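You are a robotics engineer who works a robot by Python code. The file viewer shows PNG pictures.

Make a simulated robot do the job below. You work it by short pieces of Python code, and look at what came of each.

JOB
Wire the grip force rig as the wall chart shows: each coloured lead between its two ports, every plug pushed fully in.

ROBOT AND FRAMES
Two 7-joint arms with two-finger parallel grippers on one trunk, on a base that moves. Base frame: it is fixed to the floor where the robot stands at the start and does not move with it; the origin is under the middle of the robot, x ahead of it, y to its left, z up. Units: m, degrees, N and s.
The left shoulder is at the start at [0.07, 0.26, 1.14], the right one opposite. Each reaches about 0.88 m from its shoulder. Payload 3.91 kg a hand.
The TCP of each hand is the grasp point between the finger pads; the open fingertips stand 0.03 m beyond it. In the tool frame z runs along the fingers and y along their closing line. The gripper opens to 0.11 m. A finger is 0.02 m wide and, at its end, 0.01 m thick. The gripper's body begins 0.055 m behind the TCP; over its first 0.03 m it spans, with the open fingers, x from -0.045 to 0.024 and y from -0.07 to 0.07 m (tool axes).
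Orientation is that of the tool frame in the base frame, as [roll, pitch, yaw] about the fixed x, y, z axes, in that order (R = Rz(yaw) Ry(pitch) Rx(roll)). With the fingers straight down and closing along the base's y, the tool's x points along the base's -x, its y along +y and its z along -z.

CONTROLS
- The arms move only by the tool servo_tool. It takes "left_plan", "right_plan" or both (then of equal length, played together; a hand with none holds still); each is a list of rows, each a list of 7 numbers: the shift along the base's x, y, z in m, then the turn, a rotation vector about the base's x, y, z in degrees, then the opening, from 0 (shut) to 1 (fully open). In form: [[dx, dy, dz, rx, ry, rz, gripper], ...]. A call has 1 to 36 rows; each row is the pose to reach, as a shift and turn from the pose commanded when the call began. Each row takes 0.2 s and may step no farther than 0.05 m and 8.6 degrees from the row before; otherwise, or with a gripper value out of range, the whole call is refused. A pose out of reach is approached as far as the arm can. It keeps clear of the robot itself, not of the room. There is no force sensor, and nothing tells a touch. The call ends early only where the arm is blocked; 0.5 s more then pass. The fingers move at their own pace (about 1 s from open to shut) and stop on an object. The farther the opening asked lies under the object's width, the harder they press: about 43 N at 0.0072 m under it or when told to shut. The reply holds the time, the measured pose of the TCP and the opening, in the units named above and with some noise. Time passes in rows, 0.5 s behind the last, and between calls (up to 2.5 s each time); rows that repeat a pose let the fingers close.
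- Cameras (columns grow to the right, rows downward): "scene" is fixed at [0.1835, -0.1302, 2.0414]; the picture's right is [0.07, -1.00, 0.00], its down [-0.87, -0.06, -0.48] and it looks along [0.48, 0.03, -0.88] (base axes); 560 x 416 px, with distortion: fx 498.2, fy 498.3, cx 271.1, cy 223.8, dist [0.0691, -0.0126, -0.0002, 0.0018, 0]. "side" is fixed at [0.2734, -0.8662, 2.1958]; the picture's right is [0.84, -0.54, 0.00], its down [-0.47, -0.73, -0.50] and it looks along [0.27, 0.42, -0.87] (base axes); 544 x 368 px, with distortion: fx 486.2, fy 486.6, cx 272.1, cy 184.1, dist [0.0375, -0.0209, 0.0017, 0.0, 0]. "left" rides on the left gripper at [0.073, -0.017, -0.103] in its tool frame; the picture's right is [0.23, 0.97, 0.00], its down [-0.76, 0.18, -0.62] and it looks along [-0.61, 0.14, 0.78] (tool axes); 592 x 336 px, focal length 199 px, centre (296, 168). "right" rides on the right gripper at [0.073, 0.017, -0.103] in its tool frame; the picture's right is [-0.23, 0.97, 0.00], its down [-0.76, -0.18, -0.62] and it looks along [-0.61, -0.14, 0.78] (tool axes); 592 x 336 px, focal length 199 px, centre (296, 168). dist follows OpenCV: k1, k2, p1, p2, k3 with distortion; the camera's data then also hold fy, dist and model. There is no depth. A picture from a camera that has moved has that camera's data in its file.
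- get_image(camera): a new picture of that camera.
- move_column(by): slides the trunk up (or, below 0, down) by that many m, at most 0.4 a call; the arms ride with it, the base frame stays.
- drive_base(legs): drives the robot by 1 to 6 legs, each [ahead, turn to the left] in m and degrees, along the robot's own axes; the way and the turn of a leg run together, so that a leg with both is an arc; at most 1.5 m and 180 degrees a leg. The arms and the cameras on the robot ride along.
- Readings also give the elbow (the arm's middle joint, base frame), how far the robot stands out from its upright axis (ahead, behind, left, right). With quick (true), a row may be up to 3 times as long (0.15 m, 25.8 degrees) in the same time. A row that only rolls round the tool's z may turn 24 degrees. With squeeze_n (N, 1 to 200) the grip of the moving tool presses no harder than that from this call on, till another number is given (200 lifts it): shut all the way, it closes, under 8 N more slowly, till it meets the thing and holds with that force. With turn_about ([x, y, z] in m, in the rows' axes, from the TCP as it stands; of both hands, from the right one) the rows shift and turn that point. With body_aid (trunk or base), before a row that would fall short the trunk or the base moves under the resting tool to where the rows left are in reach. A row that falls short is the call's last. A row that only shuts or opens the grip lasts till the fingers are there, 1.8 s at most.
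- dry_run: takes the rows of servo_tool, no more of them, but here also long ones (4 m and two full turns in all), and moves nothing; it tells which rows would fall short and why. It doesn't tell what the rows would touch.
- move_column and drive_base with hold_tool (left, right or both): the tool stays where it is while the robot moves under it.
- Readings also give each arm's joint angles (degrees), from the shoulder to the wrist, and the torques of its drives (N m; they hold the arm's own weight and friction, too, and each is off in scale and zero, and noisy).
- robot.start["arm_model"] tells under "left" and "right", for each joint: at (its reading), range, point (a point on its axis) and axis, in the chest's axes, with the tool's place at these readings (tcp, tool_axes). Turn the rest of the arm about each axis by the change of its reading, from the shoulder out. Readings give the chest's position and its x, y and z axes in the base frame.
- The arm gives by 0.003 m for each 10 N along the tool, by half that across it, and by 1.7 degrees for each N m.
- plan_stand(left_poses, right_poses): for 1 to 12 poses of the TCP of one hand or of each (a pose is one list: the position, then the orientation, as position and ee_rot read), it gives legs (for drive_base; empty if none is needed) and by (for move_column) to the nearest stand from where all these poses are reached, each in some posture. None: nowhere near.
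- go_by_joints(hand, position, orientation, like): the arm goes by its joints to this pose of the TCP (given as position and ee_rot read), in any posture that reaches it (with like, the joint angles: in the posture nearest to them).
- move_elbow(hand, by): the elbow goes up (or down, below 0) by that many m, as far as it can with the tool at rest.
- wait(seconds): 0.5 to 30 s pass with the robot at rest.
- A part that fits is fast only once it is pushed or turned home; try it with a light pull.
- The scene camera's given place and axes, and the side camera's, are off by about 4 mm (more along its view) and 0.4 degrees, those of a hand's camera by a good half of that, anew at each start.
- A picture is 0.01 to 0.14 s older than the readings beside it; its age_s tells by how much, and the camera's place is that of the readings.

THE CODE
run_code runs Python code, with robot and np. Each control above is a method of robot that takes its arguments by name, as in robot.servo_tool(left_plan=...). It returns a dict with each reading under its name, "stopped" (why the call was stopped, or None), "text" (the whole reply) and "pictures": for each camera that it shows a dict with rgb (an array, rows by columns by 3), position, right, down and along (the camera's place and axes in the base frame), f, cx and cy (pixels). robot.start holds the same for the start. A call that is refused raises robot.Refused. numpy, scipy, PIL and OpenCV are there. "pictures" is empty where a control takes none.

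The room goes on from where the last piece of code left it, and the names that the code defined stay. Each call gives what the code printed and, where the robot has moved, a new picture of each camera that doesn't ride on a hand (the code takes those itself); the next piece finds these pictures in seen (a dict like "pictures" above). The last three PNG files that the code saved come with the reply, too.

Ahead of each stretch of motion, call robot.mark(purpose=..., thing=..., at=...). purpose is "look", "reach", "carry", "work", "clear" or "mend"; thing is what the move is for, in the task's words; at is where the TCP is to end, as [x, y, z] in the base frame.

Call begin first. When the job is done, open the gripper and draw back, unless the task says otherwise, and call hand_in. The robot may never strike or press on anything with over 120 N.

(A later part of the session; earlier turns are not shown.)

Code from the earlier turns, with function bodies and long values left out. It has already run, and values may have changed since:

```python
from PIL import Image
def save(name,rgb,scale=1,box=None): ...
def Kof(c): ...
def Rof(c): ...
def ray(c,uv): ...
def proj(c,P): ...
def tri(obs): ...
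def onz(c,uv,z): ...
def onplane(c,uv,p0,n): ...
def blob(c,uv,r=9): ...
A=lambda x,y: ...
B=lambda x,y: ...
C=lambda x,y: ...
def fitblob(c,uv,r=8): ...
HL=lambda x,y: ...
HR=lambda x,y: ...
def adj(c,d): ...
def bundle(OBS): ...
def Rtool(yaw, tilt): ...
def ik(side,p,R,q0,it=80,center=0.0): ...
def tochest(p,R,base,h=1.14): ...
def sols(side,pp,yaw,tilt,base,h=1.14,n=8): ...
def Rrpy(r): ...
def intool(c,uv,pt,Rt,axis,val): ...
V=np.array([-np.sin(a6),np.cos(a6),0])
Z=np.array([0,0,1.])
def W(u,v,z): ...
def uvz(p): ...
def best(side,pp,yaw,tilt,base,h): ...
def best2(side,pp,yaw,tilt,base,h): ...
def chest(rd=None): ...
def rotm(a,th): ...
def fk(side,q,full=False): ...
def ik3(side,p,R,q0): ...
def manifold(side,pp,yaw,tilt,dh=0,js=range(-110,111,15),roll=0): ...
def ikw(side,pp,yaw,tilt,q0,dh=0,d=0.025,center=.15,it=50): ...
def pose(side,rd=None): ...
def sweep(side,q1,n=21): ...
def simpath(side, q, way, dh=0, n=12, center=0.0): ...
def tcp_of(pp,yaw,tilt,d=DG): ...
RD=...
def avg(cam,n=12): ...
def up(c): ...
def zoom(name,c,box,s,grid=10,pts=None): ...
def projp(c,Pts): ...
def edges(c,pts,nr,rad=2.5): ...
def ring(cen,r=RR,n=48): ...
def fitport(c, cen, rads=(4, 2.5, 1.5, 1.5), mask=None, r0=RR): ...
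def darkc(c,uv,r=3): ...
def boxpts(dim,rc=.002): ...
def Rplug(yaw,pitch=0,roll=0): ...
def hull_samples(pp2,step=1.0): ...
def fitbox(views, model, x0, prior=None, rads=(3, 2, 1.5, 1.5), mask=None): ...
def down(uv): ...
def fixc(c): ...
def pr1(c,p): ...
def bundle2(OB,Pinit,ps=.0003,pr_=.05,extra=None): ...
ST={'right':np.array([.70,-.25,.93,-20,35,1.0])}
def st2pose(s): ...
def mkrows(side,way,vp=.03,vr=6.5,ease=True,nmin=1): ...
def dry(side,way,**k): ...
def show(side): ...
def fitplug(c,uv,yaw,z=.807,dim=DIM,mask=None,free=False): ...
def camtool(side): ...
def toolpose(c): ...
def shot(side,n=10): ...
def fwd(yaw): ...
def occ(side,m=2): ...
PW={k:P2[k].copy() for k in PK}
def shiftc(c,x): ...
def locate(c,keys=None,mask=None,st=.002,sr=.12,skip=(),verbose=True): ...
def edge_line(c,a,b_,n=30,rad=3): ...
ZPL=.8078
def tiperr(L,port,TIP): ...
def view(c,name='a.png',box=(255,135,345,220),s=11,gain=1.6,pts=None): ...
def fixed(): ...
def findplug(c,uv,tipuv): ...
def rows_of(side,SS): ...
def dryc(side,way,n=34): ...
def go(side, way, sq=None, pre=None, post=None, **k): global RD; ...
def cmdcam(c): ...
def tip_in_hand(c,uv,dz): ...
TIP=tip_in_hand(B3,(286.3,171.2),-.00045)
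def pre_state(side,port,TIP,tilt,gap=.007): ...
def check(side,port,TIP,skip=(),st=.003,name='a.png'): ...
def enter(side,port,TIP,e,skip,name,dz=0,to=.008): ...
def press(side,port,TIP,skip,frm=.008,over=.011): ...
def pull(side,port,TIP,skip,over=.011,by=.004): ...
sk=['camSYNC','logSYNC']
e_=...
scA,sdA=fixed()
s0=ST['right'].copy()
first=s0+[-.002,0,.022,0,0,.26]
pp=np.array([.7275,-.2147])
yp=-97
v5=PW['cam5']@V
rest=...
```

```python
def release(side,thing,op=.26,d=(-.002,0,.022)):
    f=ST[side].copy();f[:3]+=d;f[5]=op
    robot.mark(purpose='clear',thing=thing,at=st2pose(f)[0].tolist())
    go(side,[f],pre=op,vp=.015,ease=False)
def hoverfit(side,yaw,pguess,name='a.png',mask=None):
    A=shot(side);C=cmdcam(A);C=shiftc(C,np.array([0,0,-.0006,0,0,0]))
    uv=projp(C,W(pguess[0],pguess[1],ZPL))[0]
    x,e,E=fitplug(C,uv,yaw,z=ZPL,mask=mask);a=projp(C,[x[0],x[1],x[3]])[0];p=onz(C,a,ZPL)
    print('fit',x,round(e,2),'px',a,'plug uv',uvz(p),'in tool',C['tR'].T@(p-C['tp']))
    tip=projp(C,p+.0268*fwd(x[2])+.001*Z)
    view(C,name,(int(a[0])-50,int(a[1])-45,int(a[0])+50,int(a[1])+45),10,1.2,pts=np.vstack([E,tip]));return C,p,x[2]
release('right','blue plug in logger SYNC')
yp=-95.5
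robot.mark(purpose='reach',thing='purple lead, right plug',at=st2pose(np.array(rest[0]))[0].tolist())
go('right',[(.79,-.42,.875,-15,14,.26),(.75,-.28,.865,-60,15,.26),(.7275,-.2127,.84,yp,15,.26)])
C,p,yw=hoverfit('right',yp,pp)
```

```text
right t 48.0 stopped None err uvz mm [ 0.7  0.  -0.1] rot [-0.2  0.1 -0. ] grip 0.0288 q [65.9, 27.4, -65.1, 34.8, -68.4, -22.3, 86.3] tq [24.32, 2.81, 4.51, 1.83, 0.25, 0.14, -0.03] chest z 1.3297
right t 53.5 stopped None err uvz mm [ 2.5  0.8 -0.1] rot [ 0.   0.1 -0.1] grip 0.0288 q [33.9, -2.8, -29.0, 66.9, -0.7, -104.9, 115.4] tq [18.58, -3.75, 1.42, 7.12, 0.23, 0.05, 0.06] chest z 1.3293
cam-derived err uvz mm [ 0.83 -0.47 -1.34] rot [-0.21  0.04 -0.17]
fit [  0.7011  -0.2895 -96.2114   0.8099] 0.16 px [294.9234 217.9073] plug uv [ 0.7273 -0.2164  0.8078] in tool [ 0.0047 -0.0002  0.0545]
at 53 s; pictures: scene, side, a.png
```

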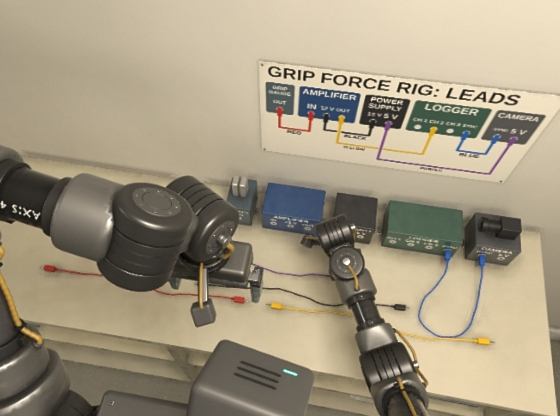

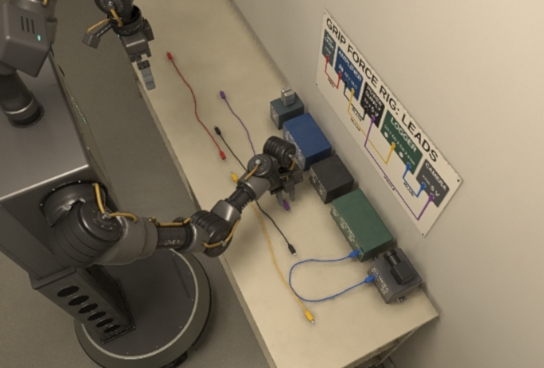

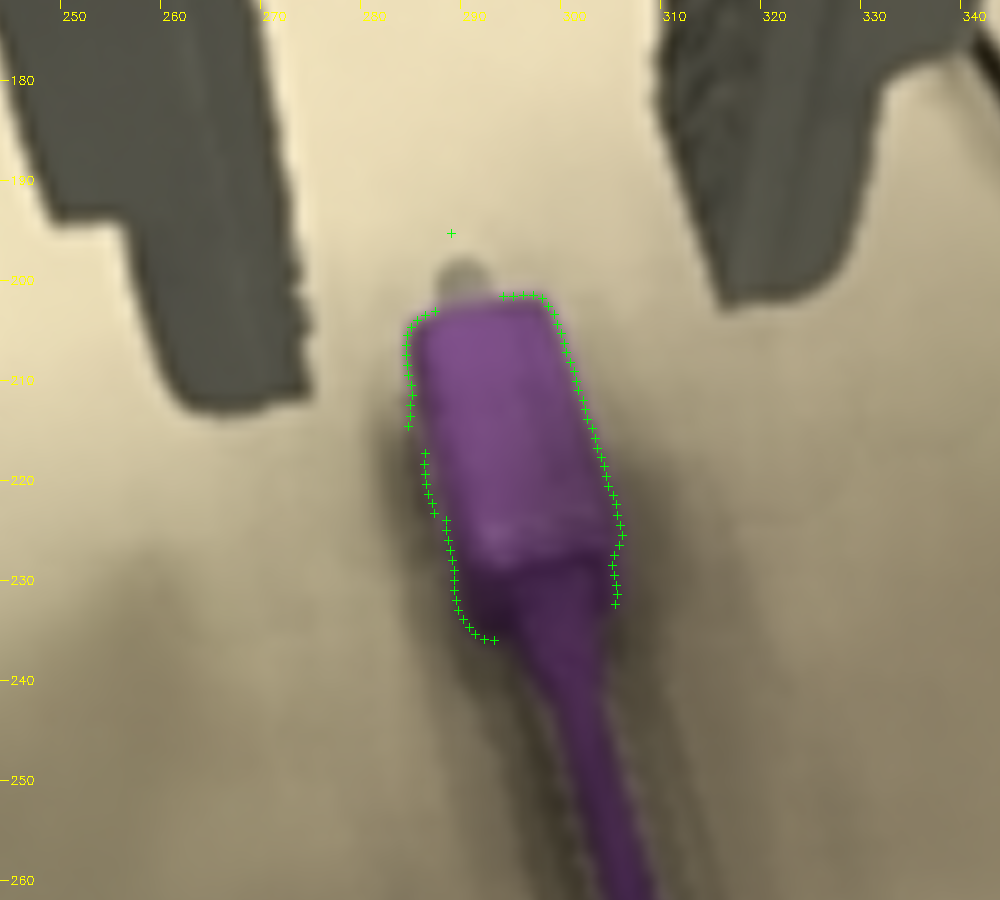

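```python
def descend(side,p,yw,z=.8103,tilt=15,back=.0027,op=.25):
    g=uvz(p-back*fwd(yw));go(side,[(g[0],g[1],z,yw,tilt,op)],vp=.012)
    C,p2,yw2=hoverfit(side,yw,uvz(p))
    zerr=(pose(side)[0]-st2pose(ST[side])[0])[2]
    dz=.5*((C['err'][2]+.00045)+(zerr-.0004));dz=.6*dz+.4*(-.0006);print('dz est mm',round(dz*1000,2))
    C2=shiftc(cmdcam(C),np.array([0,0,dz,0,0,0]));pc=onz(C2,projp(C,p2)[0],ZPL)
    T=C2['tR'].T@(pc+.027*fwd(ST[side][3])-C2['tp']);print('centre in tool',C2['tR'].T@(pc-C2['tp']),'virtual tip',T);T[1]=YOFF[side]
    return C,T
YOFF={'right':-.0002}
Cp,TIP=descend('right',p,-96.0)
```

```text
right t 54.7 stopped None err uvz mm [ 0.4 -0.4 -0.1] rot [-0.2  0.  -0.1] grip 0.028 q [33.7, -3.1, -29.7, 61.6, 0.2, -99.7, 115.8] tq [18.4, -3.72, 1.86, 7.1, 0.18, 0.01, -0.02] chest z 1.3293
cam-derived err uvz mm [ 0.6  -0.61 -1.91] rot [-0.19  0.17 -0.14]
fit [  0.702   -0.2881 -99.0193   0.8106] 0.29 px [291.9541 193.9058] plug uv [ 0.7279 -0.216   0.8078] in tool [-0.0018  0.0006  0.0254]
dz est mm -0.83
centre in tool [-0.0016  0.0006  0.0252] virtual tip [-0.0277  0.0006  0.0322]
at 55 s; pictures: scene, side, a.png
```

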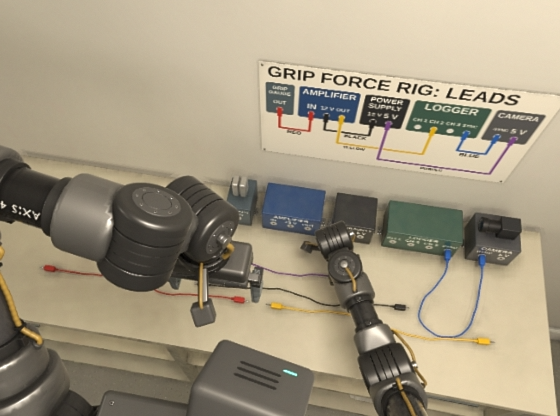

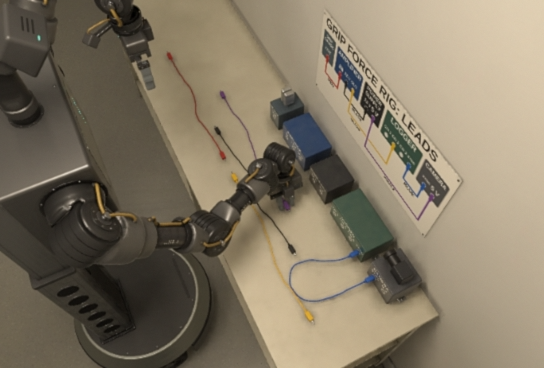

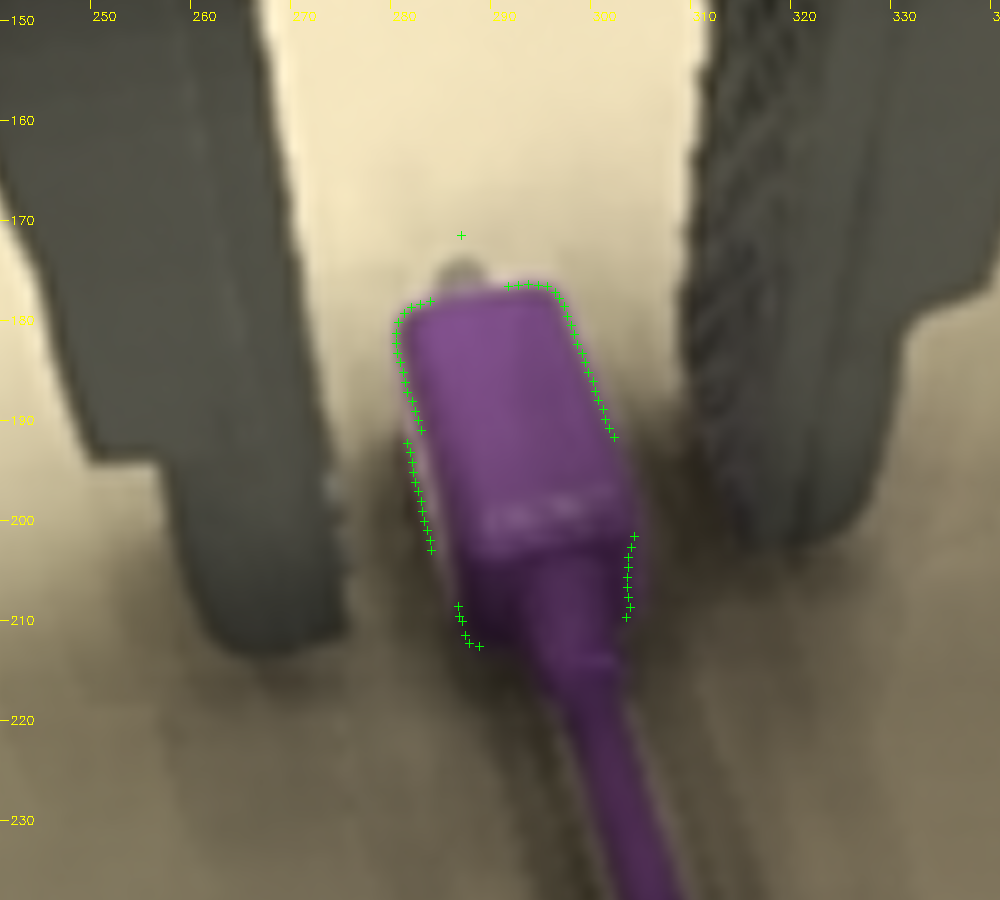

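```python
go('right',[],pre=0,sq=30)
G=shot('right')
sp=pre_state('right','cam5',TIP,15,gap=.003)
way=[(.73,-.225,.84,-95,15,0),(.76,-.33,.875,-72,15,0),(.775,-.50,.882,-32,15,0),(.79,sp[1]+.002,.866,-8,15,0),sp]
tx=dryc('right',way+[sp+[.028,0,0,0,0,0]]);print(tx,sp)
if 'short' not in tx and RD['right_grip_width']>.011:
    robot.mark(purpose='carry',thing='purple lead to camera 5 V',at=st2pose(sp)[0].tolist())
    go('right',way);L,e_=check('right','cam5',TIP,skip=['camSYNC','logSYNC'])
    i1=view(G,None,(270,160,320,225),10,1.3);i2=view(L,None,(270,160,320,225),10,1.8);Image.fromarray(np.hstack([i1,i2])).save('b.png')
    zoom('c.png',L,(0,100,420,300),3,20,pts=L['E'])
```

```text
right t 55.5 stopped None err uvz mm [ 0.4  0.3 -0.4] rot [-0.2  0.  -0.1] grip 0.0131 q [33.7, -3.1, -29.7, 61.6, 0.2, -99.8, 115.8] tq [18.11, -4.49, 1.31, 6.01, 0.18, 0.0, 0.03] chest z 1.3293
cam-derived err uvz mm [ 0.64 -0.64 -0.76] rot [-0.35  0.14 -0.14]
every row is in reach [ 0.81   -0.5928  0.8426 -6.     15.      0.    ]
right t 59.6 stopped None err uvz mm [ 0.7  0.2 -0.1] rot [-0.2  0.2 -0.4] grip 0.013 q [45.5, 25.1, 12.3, 34.3, -37.5, -66.2, 11.1] tq [20.45, 7.8, 1.46, 7.18, -0.09, 0.19, 0.06] chest z 1.3298
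cam-derived err uvz mm [ 0.42 -1.19 -1.33] rot [-0.12  0.08 -0.18]
locate: shift uvz mm [-1.05 -0.69 -0.7 ] rot [ 0.03 -0.02 -0.05] {'cam5': (16, 0.11), 'logCH3': (60, 0.14)}
tip - port uvz mm [-2.24 -0.49 -1.15]  hand - cmd [-0.62 -1.91 -2.02]
at 60 s; pictures: scene, side, a.png, b.png, c.png
```

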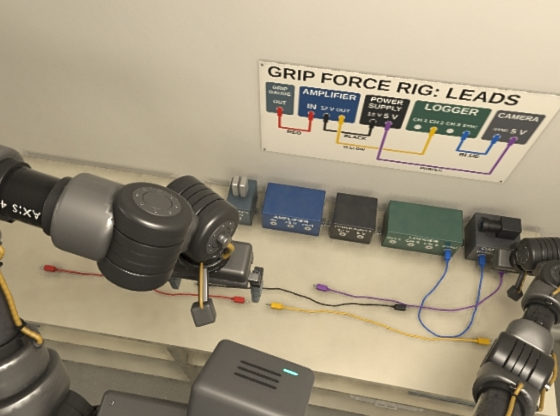

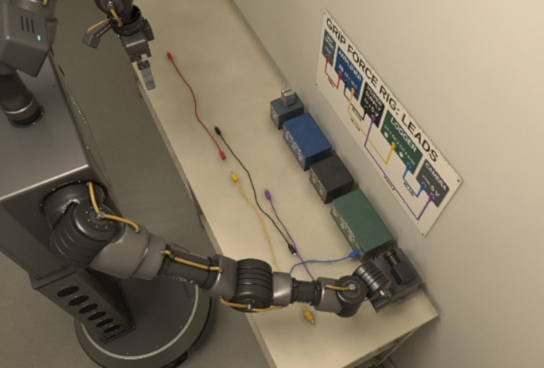

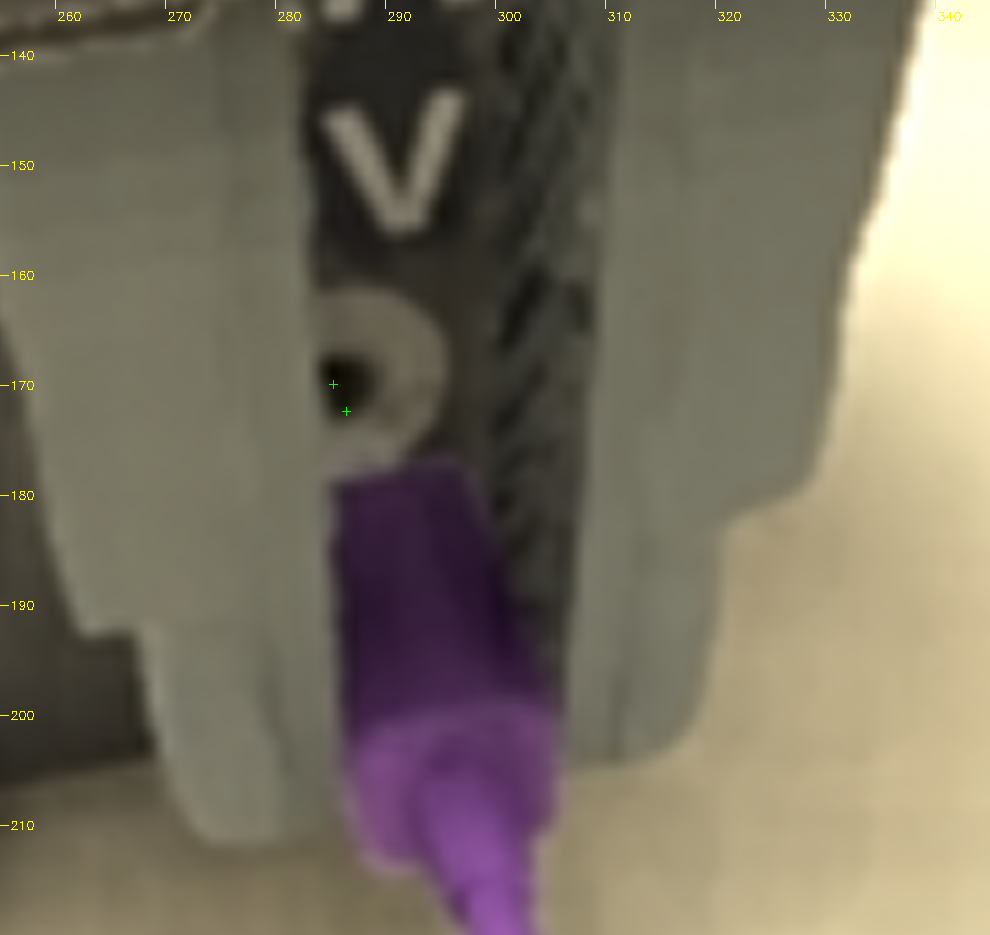

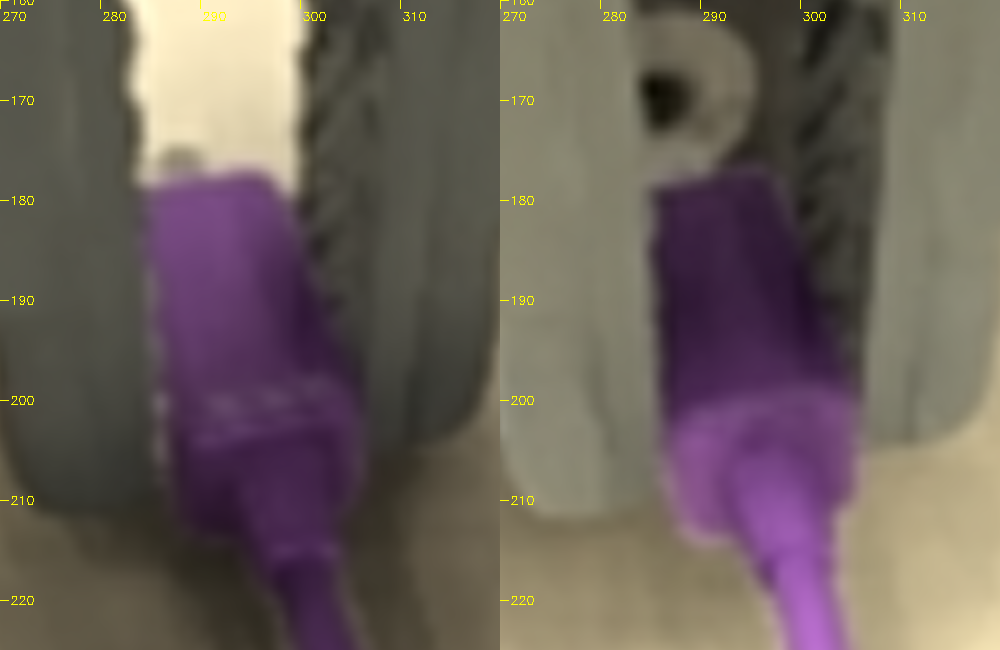

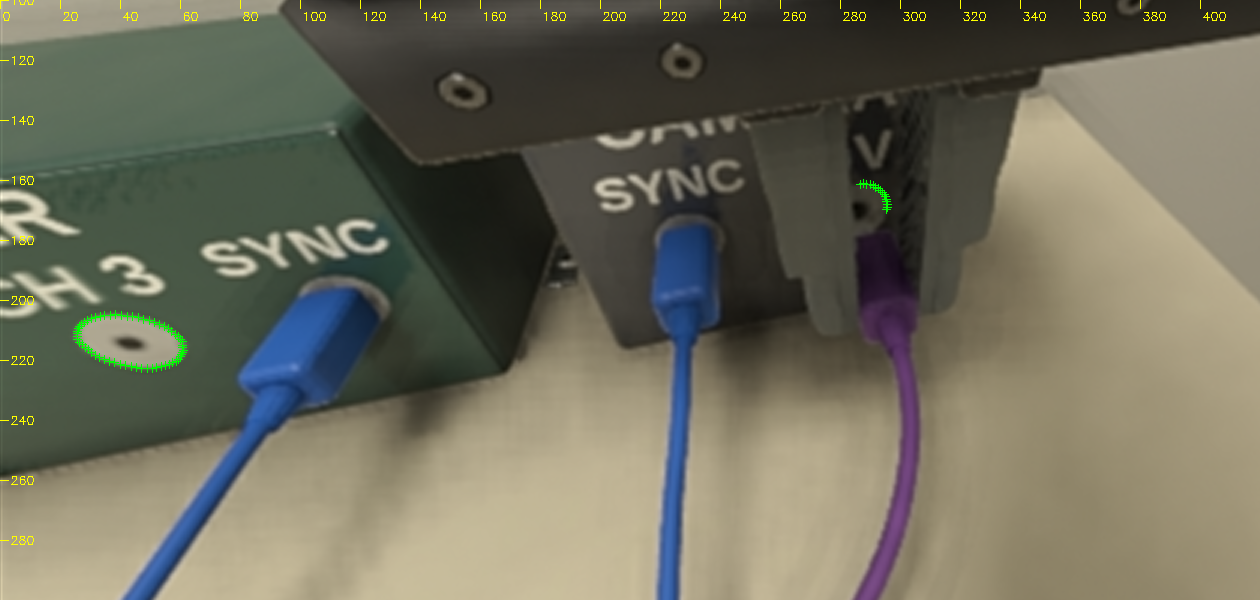

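```python
e_=np.array([-.0029,-.00045,-.0006]);sk=['camSYNC','logSYNC']
L,e_=enter('right','cam5',TIP,e_,sk,'purple plug into camera 5 V',to=.011)
```

```text
right t 60.6 stopped None err uvz mm [-3.8  0.1 -0.1] rot [-0.   0.5 -0.2] grip 0.013 q [49.4, 25.0, 10.0, 27.5, -33.0, -63.8, 7.2] tq [23.87, 6.75, 1.12, 8.17, 0.44, 1.47, 0.01] chest z 1.3299
cam-derived err uvz mm [-2.44  0.48 -0.36] rot [-0.04  0.56 -0.21]
locate: shift uvz mm [-1.83 -2.04 -0.39] rot [-0.01 -0.01  0.  ] {'logCH3': (60, 0.14)}
tip - port uvz mm [7.82 0.32 0.44]  hand - cmd [-4.25 -1.56 -0.73]
at 61 s; pictures: scene, side, a.png
```

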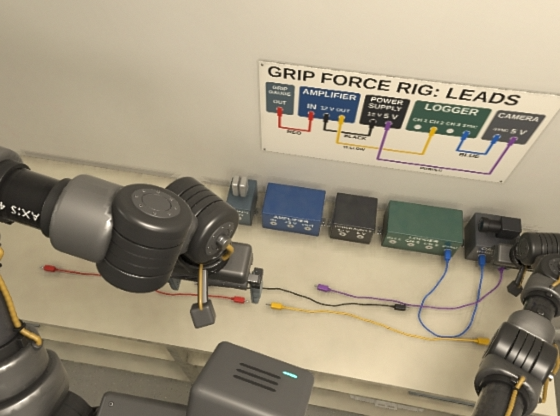

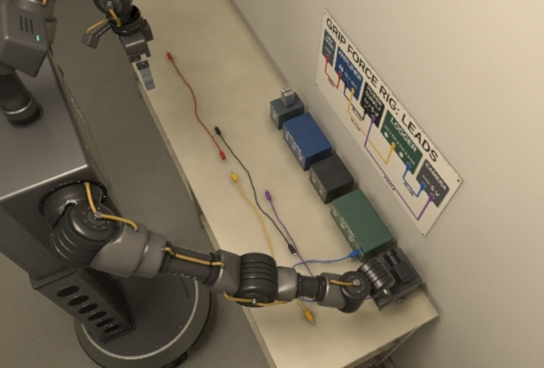

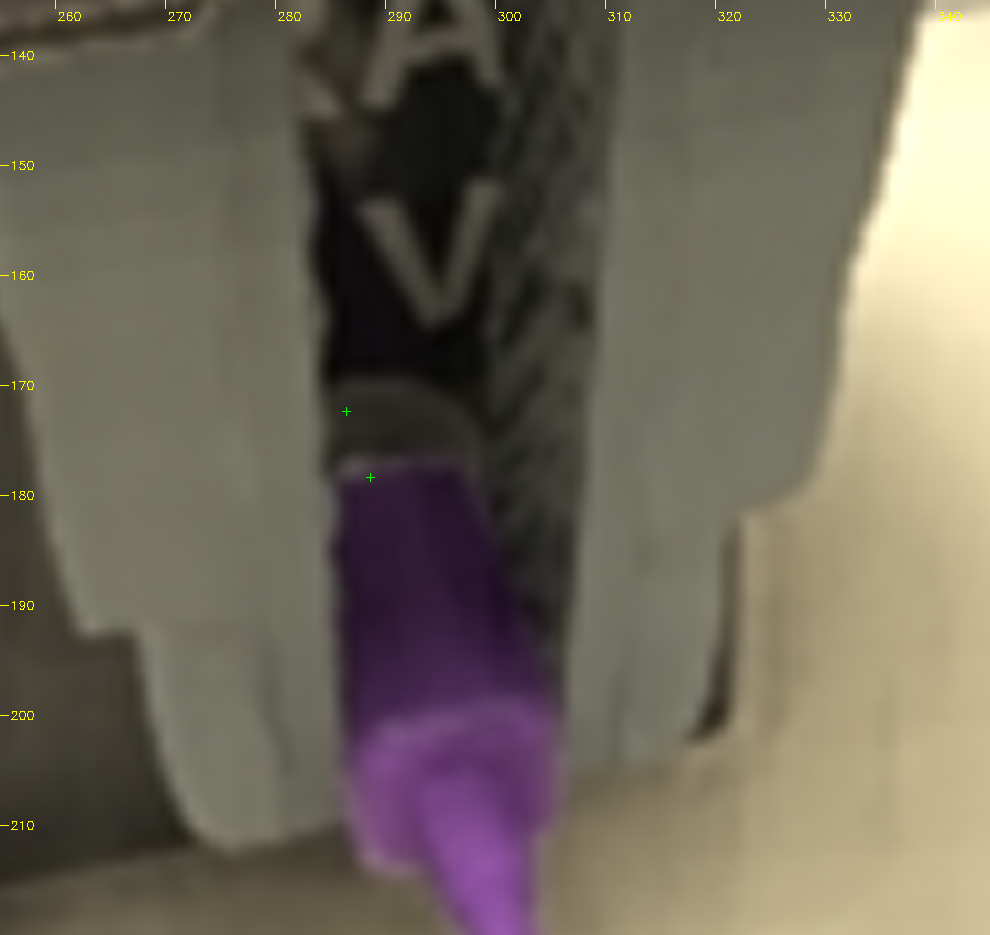

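```python
L,e_=press('right','cam5',TIP,sk,frm=.011,over=.010)
if e_ is not None and e_[0]>.0122: L,e_=pull('right','cam5',TIP,sk,over=.010)
```

```text
right t 61.5 stopped None err uvz mm [-10.1  -1.1   0.8] rot [ 0.1  1.1 -0.1] grip 0.0131 q [54.7, 24.6, 8.5, 17.2, -25.8, -60.1, -0.4] tq [29.54, 3.72, 1.57, 12.17, 0.33, 3.95, 0.15] chest z 1.3302
cam-derived err uvz mm [-8.71 -0.87 -1.66] rot [ 0.17  0.99 -0.09]
locate: shift uvz mm [-2.23 -1.21  1.07] rot [-0.   -0.01  0.  ] {'logCH3': (60, 0.12)}
tip - port uvz mm [13.36 -0.05  0.32]  hand - cmd [-10.92  -2.07  -0.58]
right t 62.6 stopped None err uvz mm [ 4.  -0.   0.2] rot [-0.2 -0.2 -0.4] grip 0.0131 q [49.3, 25.2, 9.6, 27.9, -33.4, -62.9, 8.0] tq [18.21, 6.99, 1.19, 5.26, -0.99, -0.93, 0.0] chest z 1.3299
cam-derived err uvz mm [ 3.1  -0.51 -1.1 ] rot [-0.2  -0.33 -0.32]
locate: shift uvz mm [-0.92 -1.39 -0.1 ] rot [-0.   -0.02 -0.  ] {'logCH3': (60, 0.15)}
tip - port uvz mm [13.06 -0.13  0.56]  hand - cmd [ 2.21 -1.91 -1.17]
at 63 s; pictures: scene, side, a.png, b.png
```

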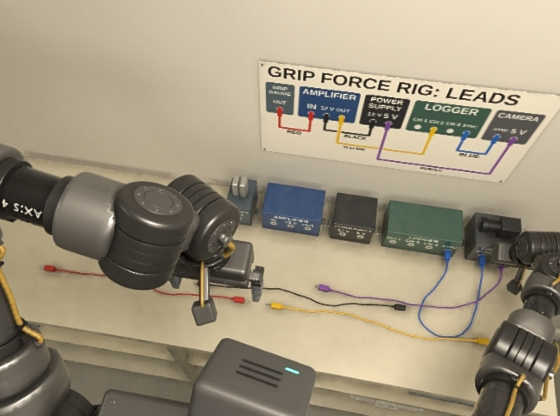

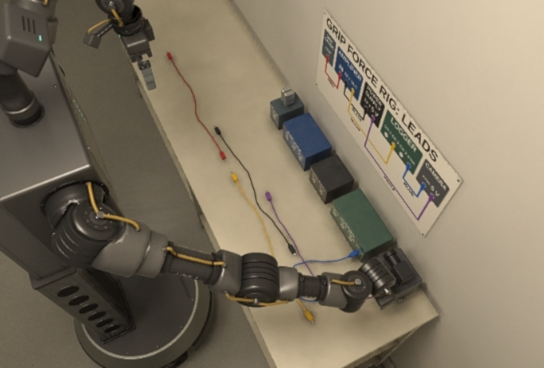

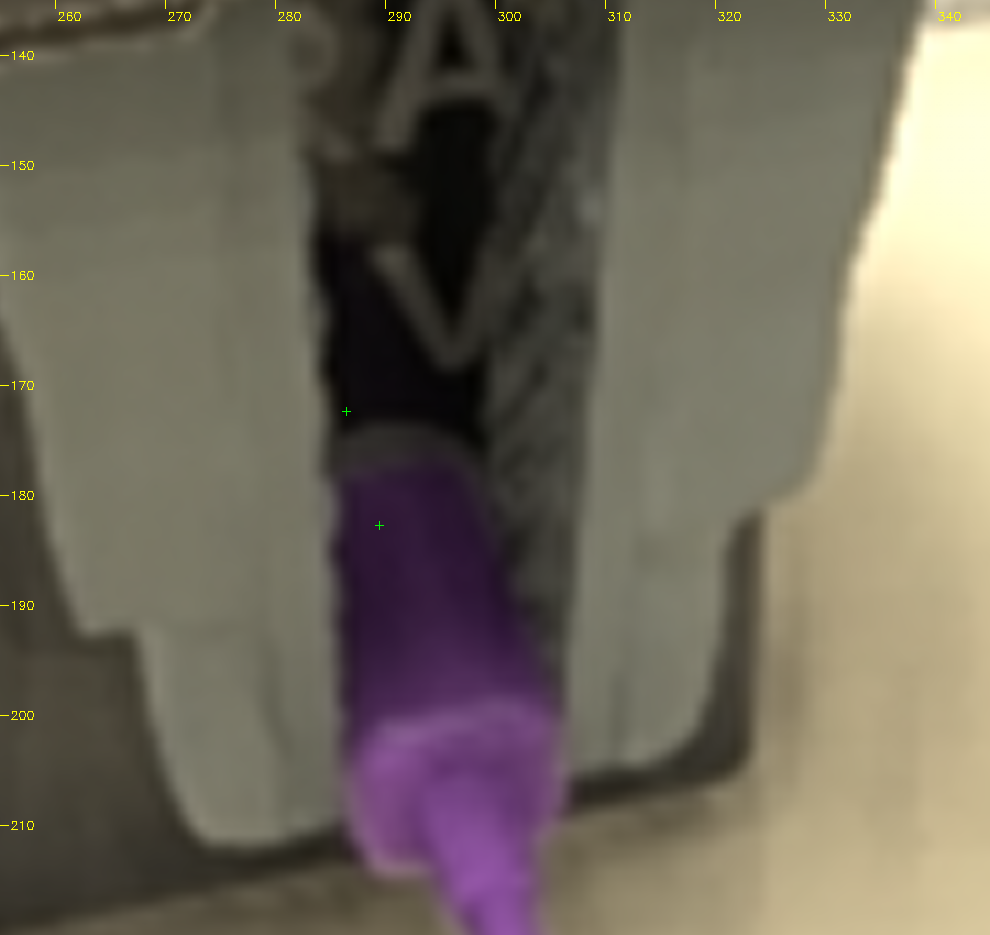

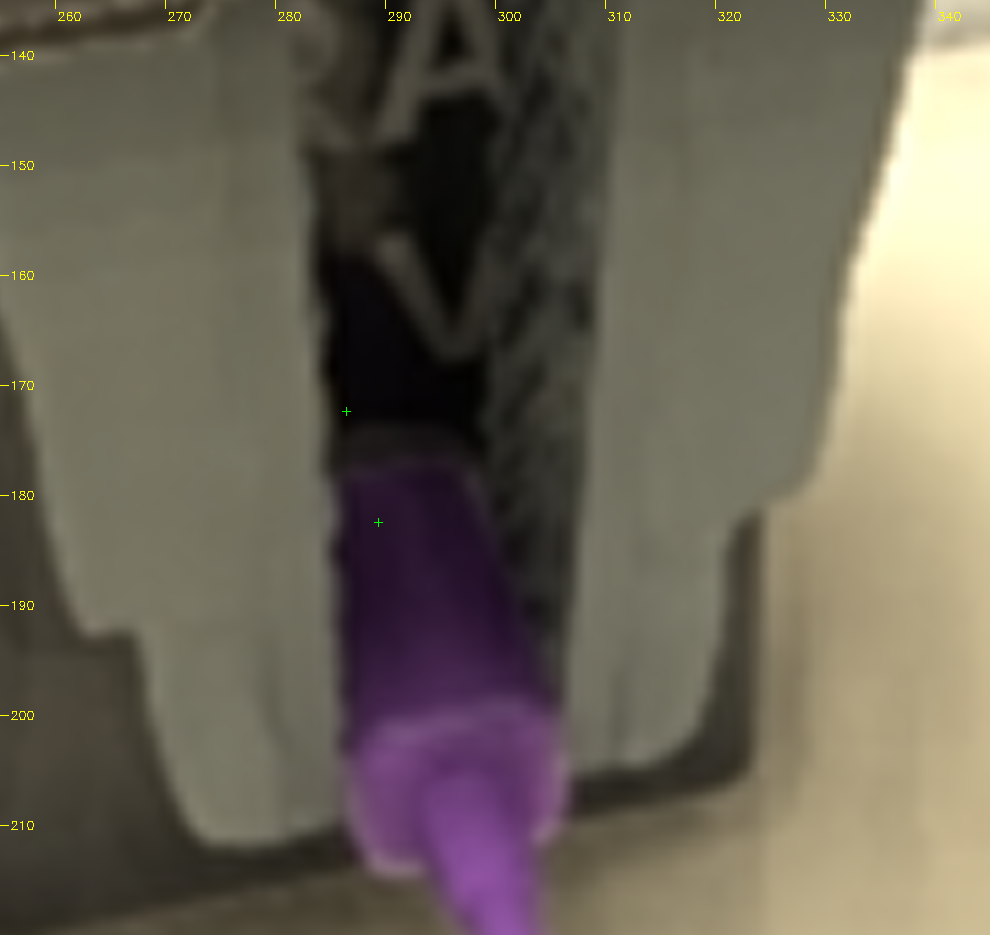

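```python
scA,sdA=fixed()
i1=zoom(None,scA,(300,265,440,335),8);i2=zoom(None,sdA,(220,175,360,275),8);Image.fromarray(np.vstack([i1,i2])).save('a.png')
print(findplug(scA,(323,288),(315.5,285.5)),findplug(sdA,(269,197),(267,191)))
```

```text
(array([ 0.6899, -0.1602,  0.8078]), np.float64(75.19851306794386)) (array([ 0.6906, -0.1604,  0.8078]), np.float64(68.56794222254635))
at 63 s; pictures: a.png
```

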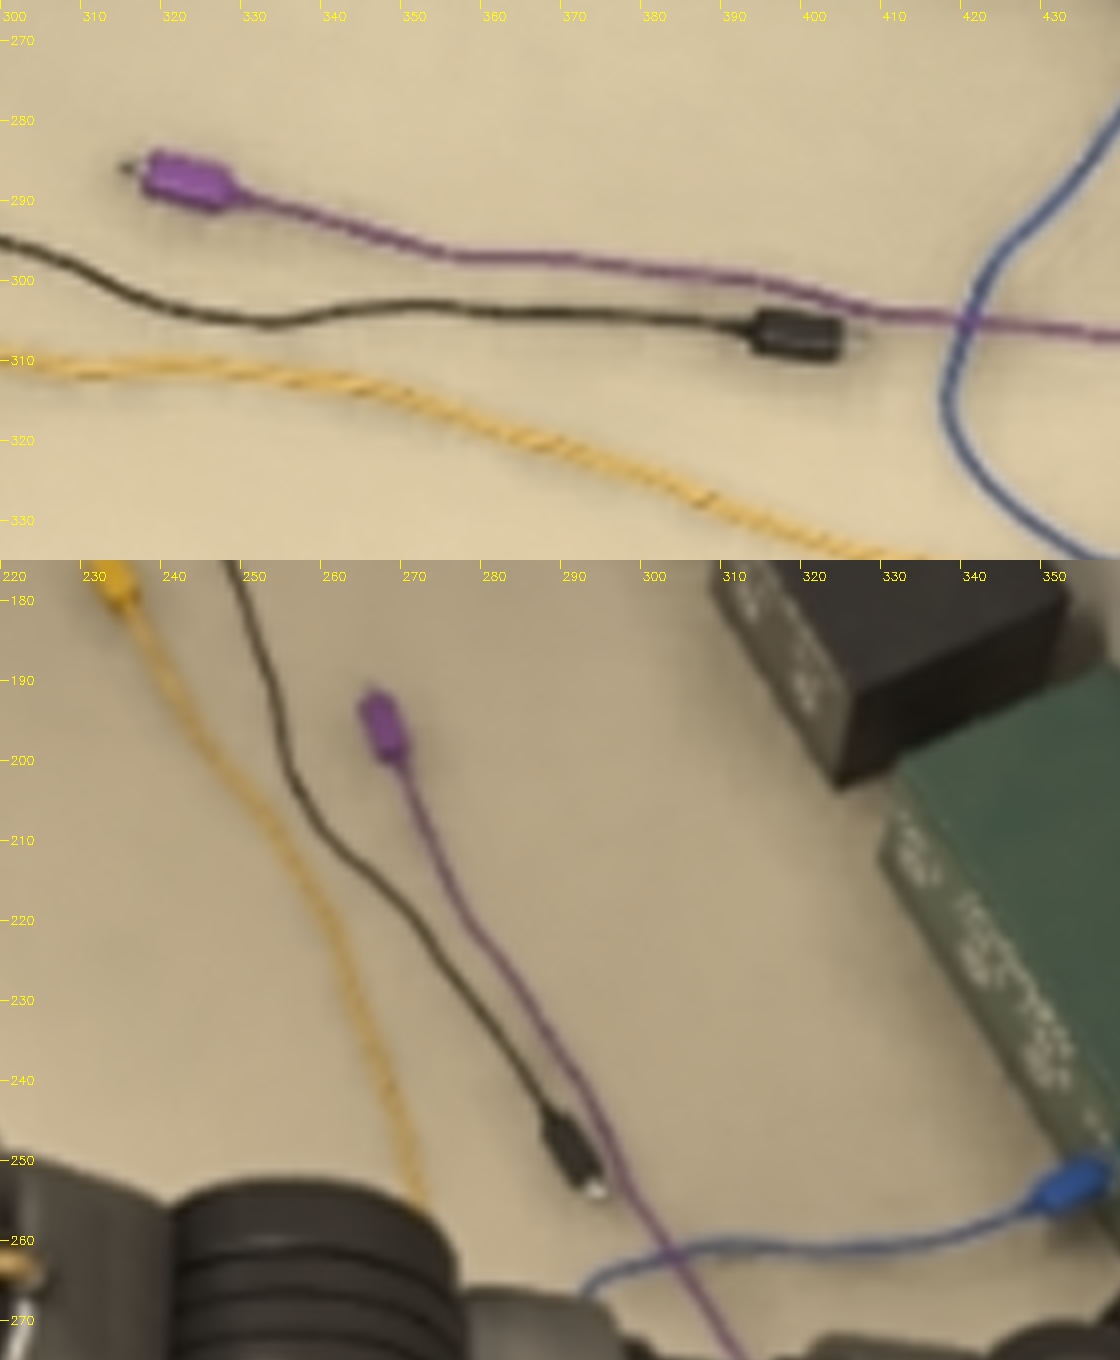

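```python
pp=np.array([.6902,-.1603]);yp=75;vp5=PW['ps5']@V
s0=ST['right'].copy();first=s0+[-.002,0,.022,0,0,.26]
hov=(pp[0]-.0005,pp[1]-.002,.84,yp,15,.25)
rest=[(pp[0],pp[1],.81,yp,15,.25),(.70,-.155,.84,70,15,0),(.765,-.165,.86,40,15,0),(.795,-.21,.852,5,15,0),(.81,vp5,.843,-6,15,0),(.84,vp5,.843,-6,15,0)]
opts=([(.795,-.54,.878,-4,12,.26),(.75,-.27,.865,28,8,.25)],[(.795,-.54,.878,-6,15,.26),(.77,-.27,.865,10,12,.25)],[(.795,-.54,.878,-4,15,.26),(.76,-.33,.865,25,15,.25)])
txs=[dryc('right',[first]+mid+[hov]+rest) for mid in opts];print(txs)
ok=[i for i,t in enumerate(txs) if 'short' not in t]
if ok:
    release('right','purple plug in camera 5 V')
    robot.mark(purpose='reach',thing='purple lead, second plug',at=st2pose(np.array(rest[0]))[0].tolist())
    go('right',opts[ok[0]]+[hov]);C,p,yw=hoverfit('right',yp,pp)
```

```text
["right hand would fall short: row 12, 13, 14, 15, 16, 17, 20, 21, 22 (row 12: the arm would meet the robot's body; short by 0.015 m and 5.0 degrees; another posture of the arm reaches the last pose; with body_aid the robot looks for a place from which the rows are in reach)", "right hand would fall short: row 16, 17, 18, 19, 20, 21, 22, 23, 24, 25, 26, 27, 28, 29, 30, 31, 32 (row 16: the arm would meet the robot's body; short by 0.006 m and 3.0 degrees; another posture of the arm reaches the last pose; with body_aid the robot looks for a place from which the rows are in reach)", "right hand would fall short: row 15, 17, 18, 19, 20, 21, 22, 23, 24, 25, 26, 27, 28, 29, 30, 31, 32 (row 15: the arm would meet the robot's body; short by 0.01 m and 3.0 degrees; another posture of the arm reaches the last pose; with body_aid the robot looks for a place from which the rows are in reach)"]
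at 63 s; pictures: scene, side
```

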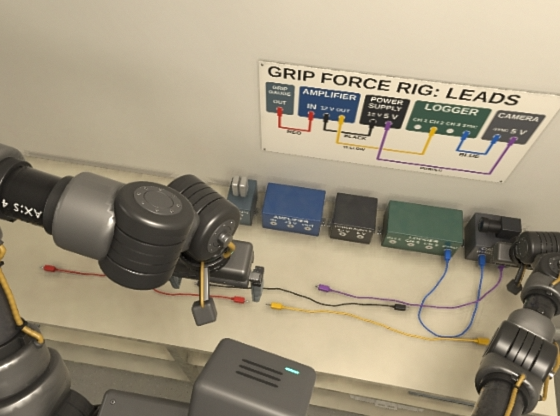

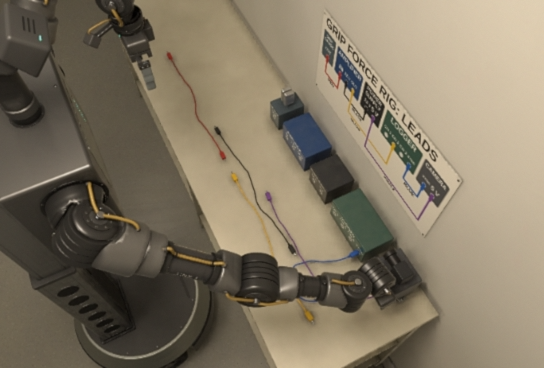

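```python
opts=([(.795,-.54,.875,0,15,.26),(.78,-.36,.862,45,12,.25),(.74,-.2,.85,72,14,.25)],
      [(.795,-.54,.875,-4,15,.26),(.785,-.30,.86,25,12,.25),(.76,-.17,.85,68,12,.25)],
      [(.795,-.54,.875,-6,15,.26),(.79,-.25,.86,0,15,.25),(.75,-.16,.85,60,15,.25)],
      [(.795,-.54,.875,-6,12,.26),(.79,-.30,.86,15,5,.25),(.75,-.17,.85,65,5,.25)],
      [(.795,-.54,.875,-6,20,.26),(.79,-.30,.86,10,25,.25),(.76,-.17,.85,55,22,.25)])
for mid in opts: print(dryc('right',[first]+mid+[hov]+rest)[:150])
for o in manifold('right',(.69,-.162,.84),75,15,js=range(-120,20,10)): print(o)
```

```text
every row is in reach
every row is in reach
every row is in reach
every row is in reach
every row is in reach
(-120, 27, array([  80,   16, -120,   81,  -42,   -1,   75]))
(-110, 35, array([  76,   18, -110,   80,  -49,   -4,   70]))
(-100, 28, array([  71,   19, -100,   78,  -56,   -8,   65]))
(-90, 21, array([ 66,  19, -90,  77, -63, -13,  60]))
(-80, 15, array([ 61,  19, -80,  75, -69, -18,  56]))
(-70, 10, array([ 56,  18, -70,  73, -74, -24,  52]))
(-60, 5, array([ 52,  16, -60,  72, -79, -30,  48]))
(-20, 2, array([  40,    4,  -20,   64,   82,   61, -146]))
(-10, 6, array([  38,    0,  -10,   62,   78,   69, -149]))
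(0, 8, array([  20,  -15,    0,   84,    1, -102,  -77]))
(10, 5, array([  21,  -18,   10,   83,  -26, -102,  -59]))
at 63 s; pictures: scene, side
```

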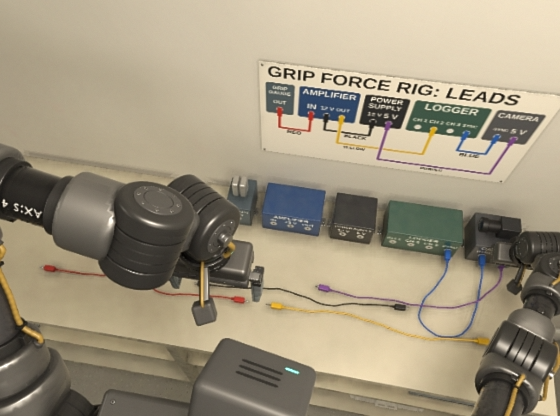

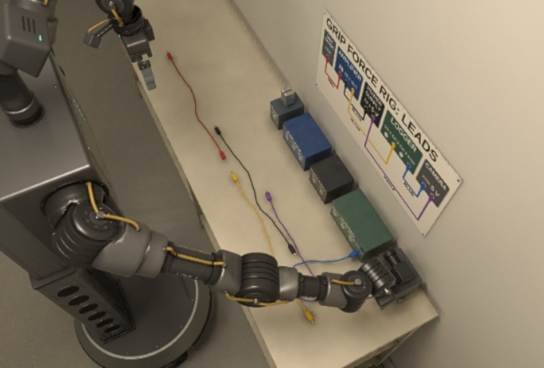

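```python
release('right','purple plug in camera 5 V')
robot.mark(purpose='reach',thing='purple lead, second plug',at=st2pose(np.array(rest[0]))[0].tolist())
tx=dry('right',opts[0]+[hov]);print(tx)
if 'short' not in tx[1]:
    go('right',opts[0]+[hov]);C,p,yw=hoverfit('right',yp,pp)
```

```text
right t 64.0 stopped None err uvz mm [ 0.3  0.2 -1.6] rot [-0.3  0.1  0.1] grip 0.0286 q [48.1, 25.8, 11.0, 33.9, -40.8, -67.6, 14.3] tq [21.68, 7.48, 1.6, 7.04, 0.01, 0.23, 0.02] chest z 1.3297
(19, 'every row is in reach')
right t 70.4 stopped None err uvz mm [0.4 0.5 0.1] rot [-0.1  0.1 -0.3] grip 0.0274 q [60.2, 18.5, -78.2, 74.0, -69.4, -19.2, 54.6] tq [21.91, -0.68, 7.06, 2.42, 0.24, 0.28, -0.03] chest z 1.3301
cam-derived err uvz mm [ 0.79 -1.11 -1.16] rot [ 0.07  0.08 -0.28]
fit [ 0.6706 -0.2289 77.5226  0.809 ] 0.28 px [294.7336 215.8119] plug uv [ 0.6911 -0.1566  0.8078] in tool [ 0.0025 -0.0005  0.055 ]
at 70 s; pictures: scene, side, a.png
```

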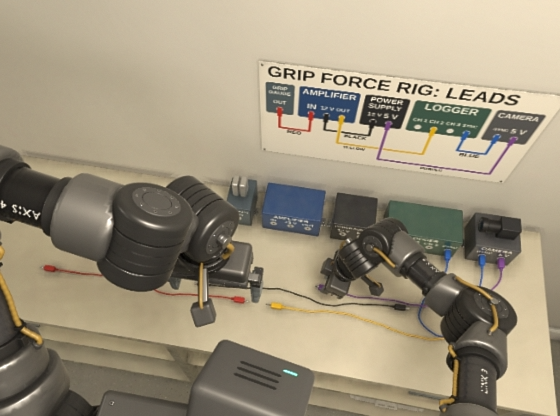

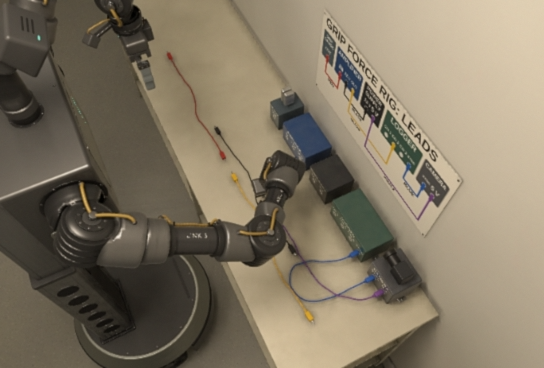

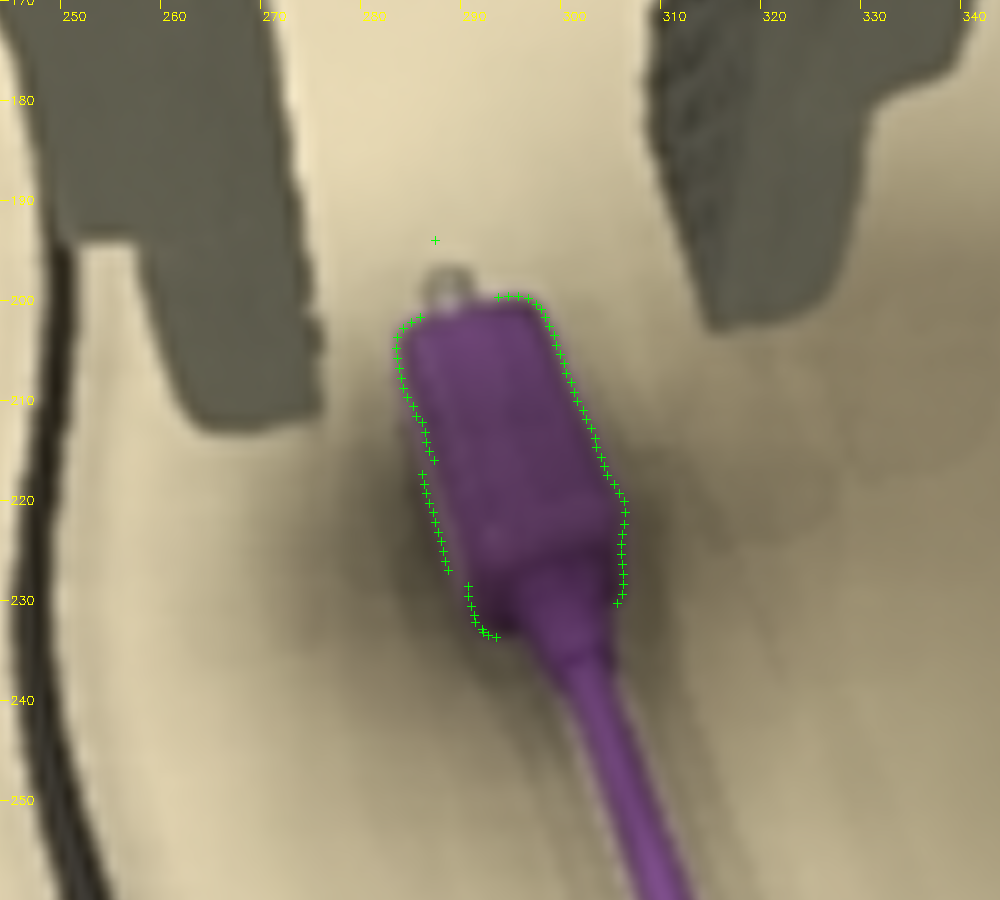

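```python
Cp,TIP=descend('right',p,77.0)
cen=Cp['tR'].T@(onz(Cp,(292,194),ZPL)-Cp['tp'])
if abs(TIP[0]+.0277)<.002:
    go('right',[],pre=0,sq=30);G=shot('right')
    sp=pre_state('right','ps5',TIP,15,gap=.003)
    way=[(.70,-.158,.838,72,15,0),(.762,-.175,.858,42,15,0),(.795,-.215,.85,4,15,0),sp]
    tx=dryc('right',way+[sp+[.028,0,0,0,0,0]]);print(tx,sp)
    if 'short' not in tx and RD['right_grip_width']>.011:
        robot.mark(purpose='carry',thing='purple lead to power supply 5 V',at=st2pose(sp)[0].tolist())
        go('right',way);L,e_=check('right','ps5',TIP,skip=['camSYNC','logSYNC','cam5'])
        i1=view(G,None,(270,160,320,225),10,1.3);i2=view(L,None,(270,160,320,225),10,1.8);Image.fromarray(np.hstack([i1,i2])).save('b.png')
        zoom('c.png',L,(0,100,592,336),2,50,pts=L['E'])
```

```text
right t 71.6 stopped None err uvz mm [1.6 0.7 0.3] rot [-0.1  0.2 -0. ] grip 0.0274 q [58.6, 16.6, -80.0, 68.0, -65.7, -17.9, 47.8] tq [21.07, -0.04, 6.53, 2.68, 0.41, 0.14, 0.0] chest z 1.3301
cam-derived err uvz mm [ 0.41 -0.67 -1.38] rot [-0.09  0.18  0.12]
fit [ 0.6697 -0.2312 77.9425  0.8111] 0.21 px [292.4967 193.4925] plug uv [ 0.6911 -0.1566  0.8078] in tool [-0.0021  0.0001  0.0255]
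dz est mm -0.55
centre in tool [-0.0021  0.0001  0.0256] virtual tip [-0.0282  0.0001  0.0326]
right t 72.6 stopped None err uvz mm [ 1.7  0.6 -0.2] rot [-0.1 -0.2 -0.1] grip 0.0128 q [58.5, 16.8, -80.0, 68.3, -65.3, -18.1, 47.8] tq [21.04, 0.01, 6.42, 3.08, 0.45, 0.17, 0.0] chest z 1.3301
cam-derived err uvz mm [ 0.49  0.41 -2.31] rot [-0.08 -0.05 -0.12]
every row is in reach [ 0.8094 -0.2324  0.8429 -6.     15.      0.    ]
right t 76.1 stopped None err uvz mm [0.4 0.3 0.1] rot [ 0.2 -0.1 -0. ] grip 0.0128 q [59.6, 12.5, -64.8, 50.8, -65.4, -39.6, 108.8] tq [23.89, -0.53, 5.15, 3.74, 0.42, -0.07, 0.01] chest z 1.3309
cam-derived err uvz mm [-0.42 -0.21 -1.08] rot [ 0.13 -0.31  0.04]
locate: shift uvz mm [-1.26 -0.23 -0.28] rot [-0.04 -0.07 -0.05] {'amp12': (60, 0.11), 'logCH2': (60, 0.08), 'ampOUT': (60, 0.11), 'ps5': (13, 0.15), 'logCH1': (60, 0.13), 'ps12': (60, 0.13)}
tip - port uvz mm [-3.03  1.08 -0.08]  hand - cmd [-1.58 -0.57 -1.21]
at 76 s; pictures: scene, side, a.png, b.png, c.png
```

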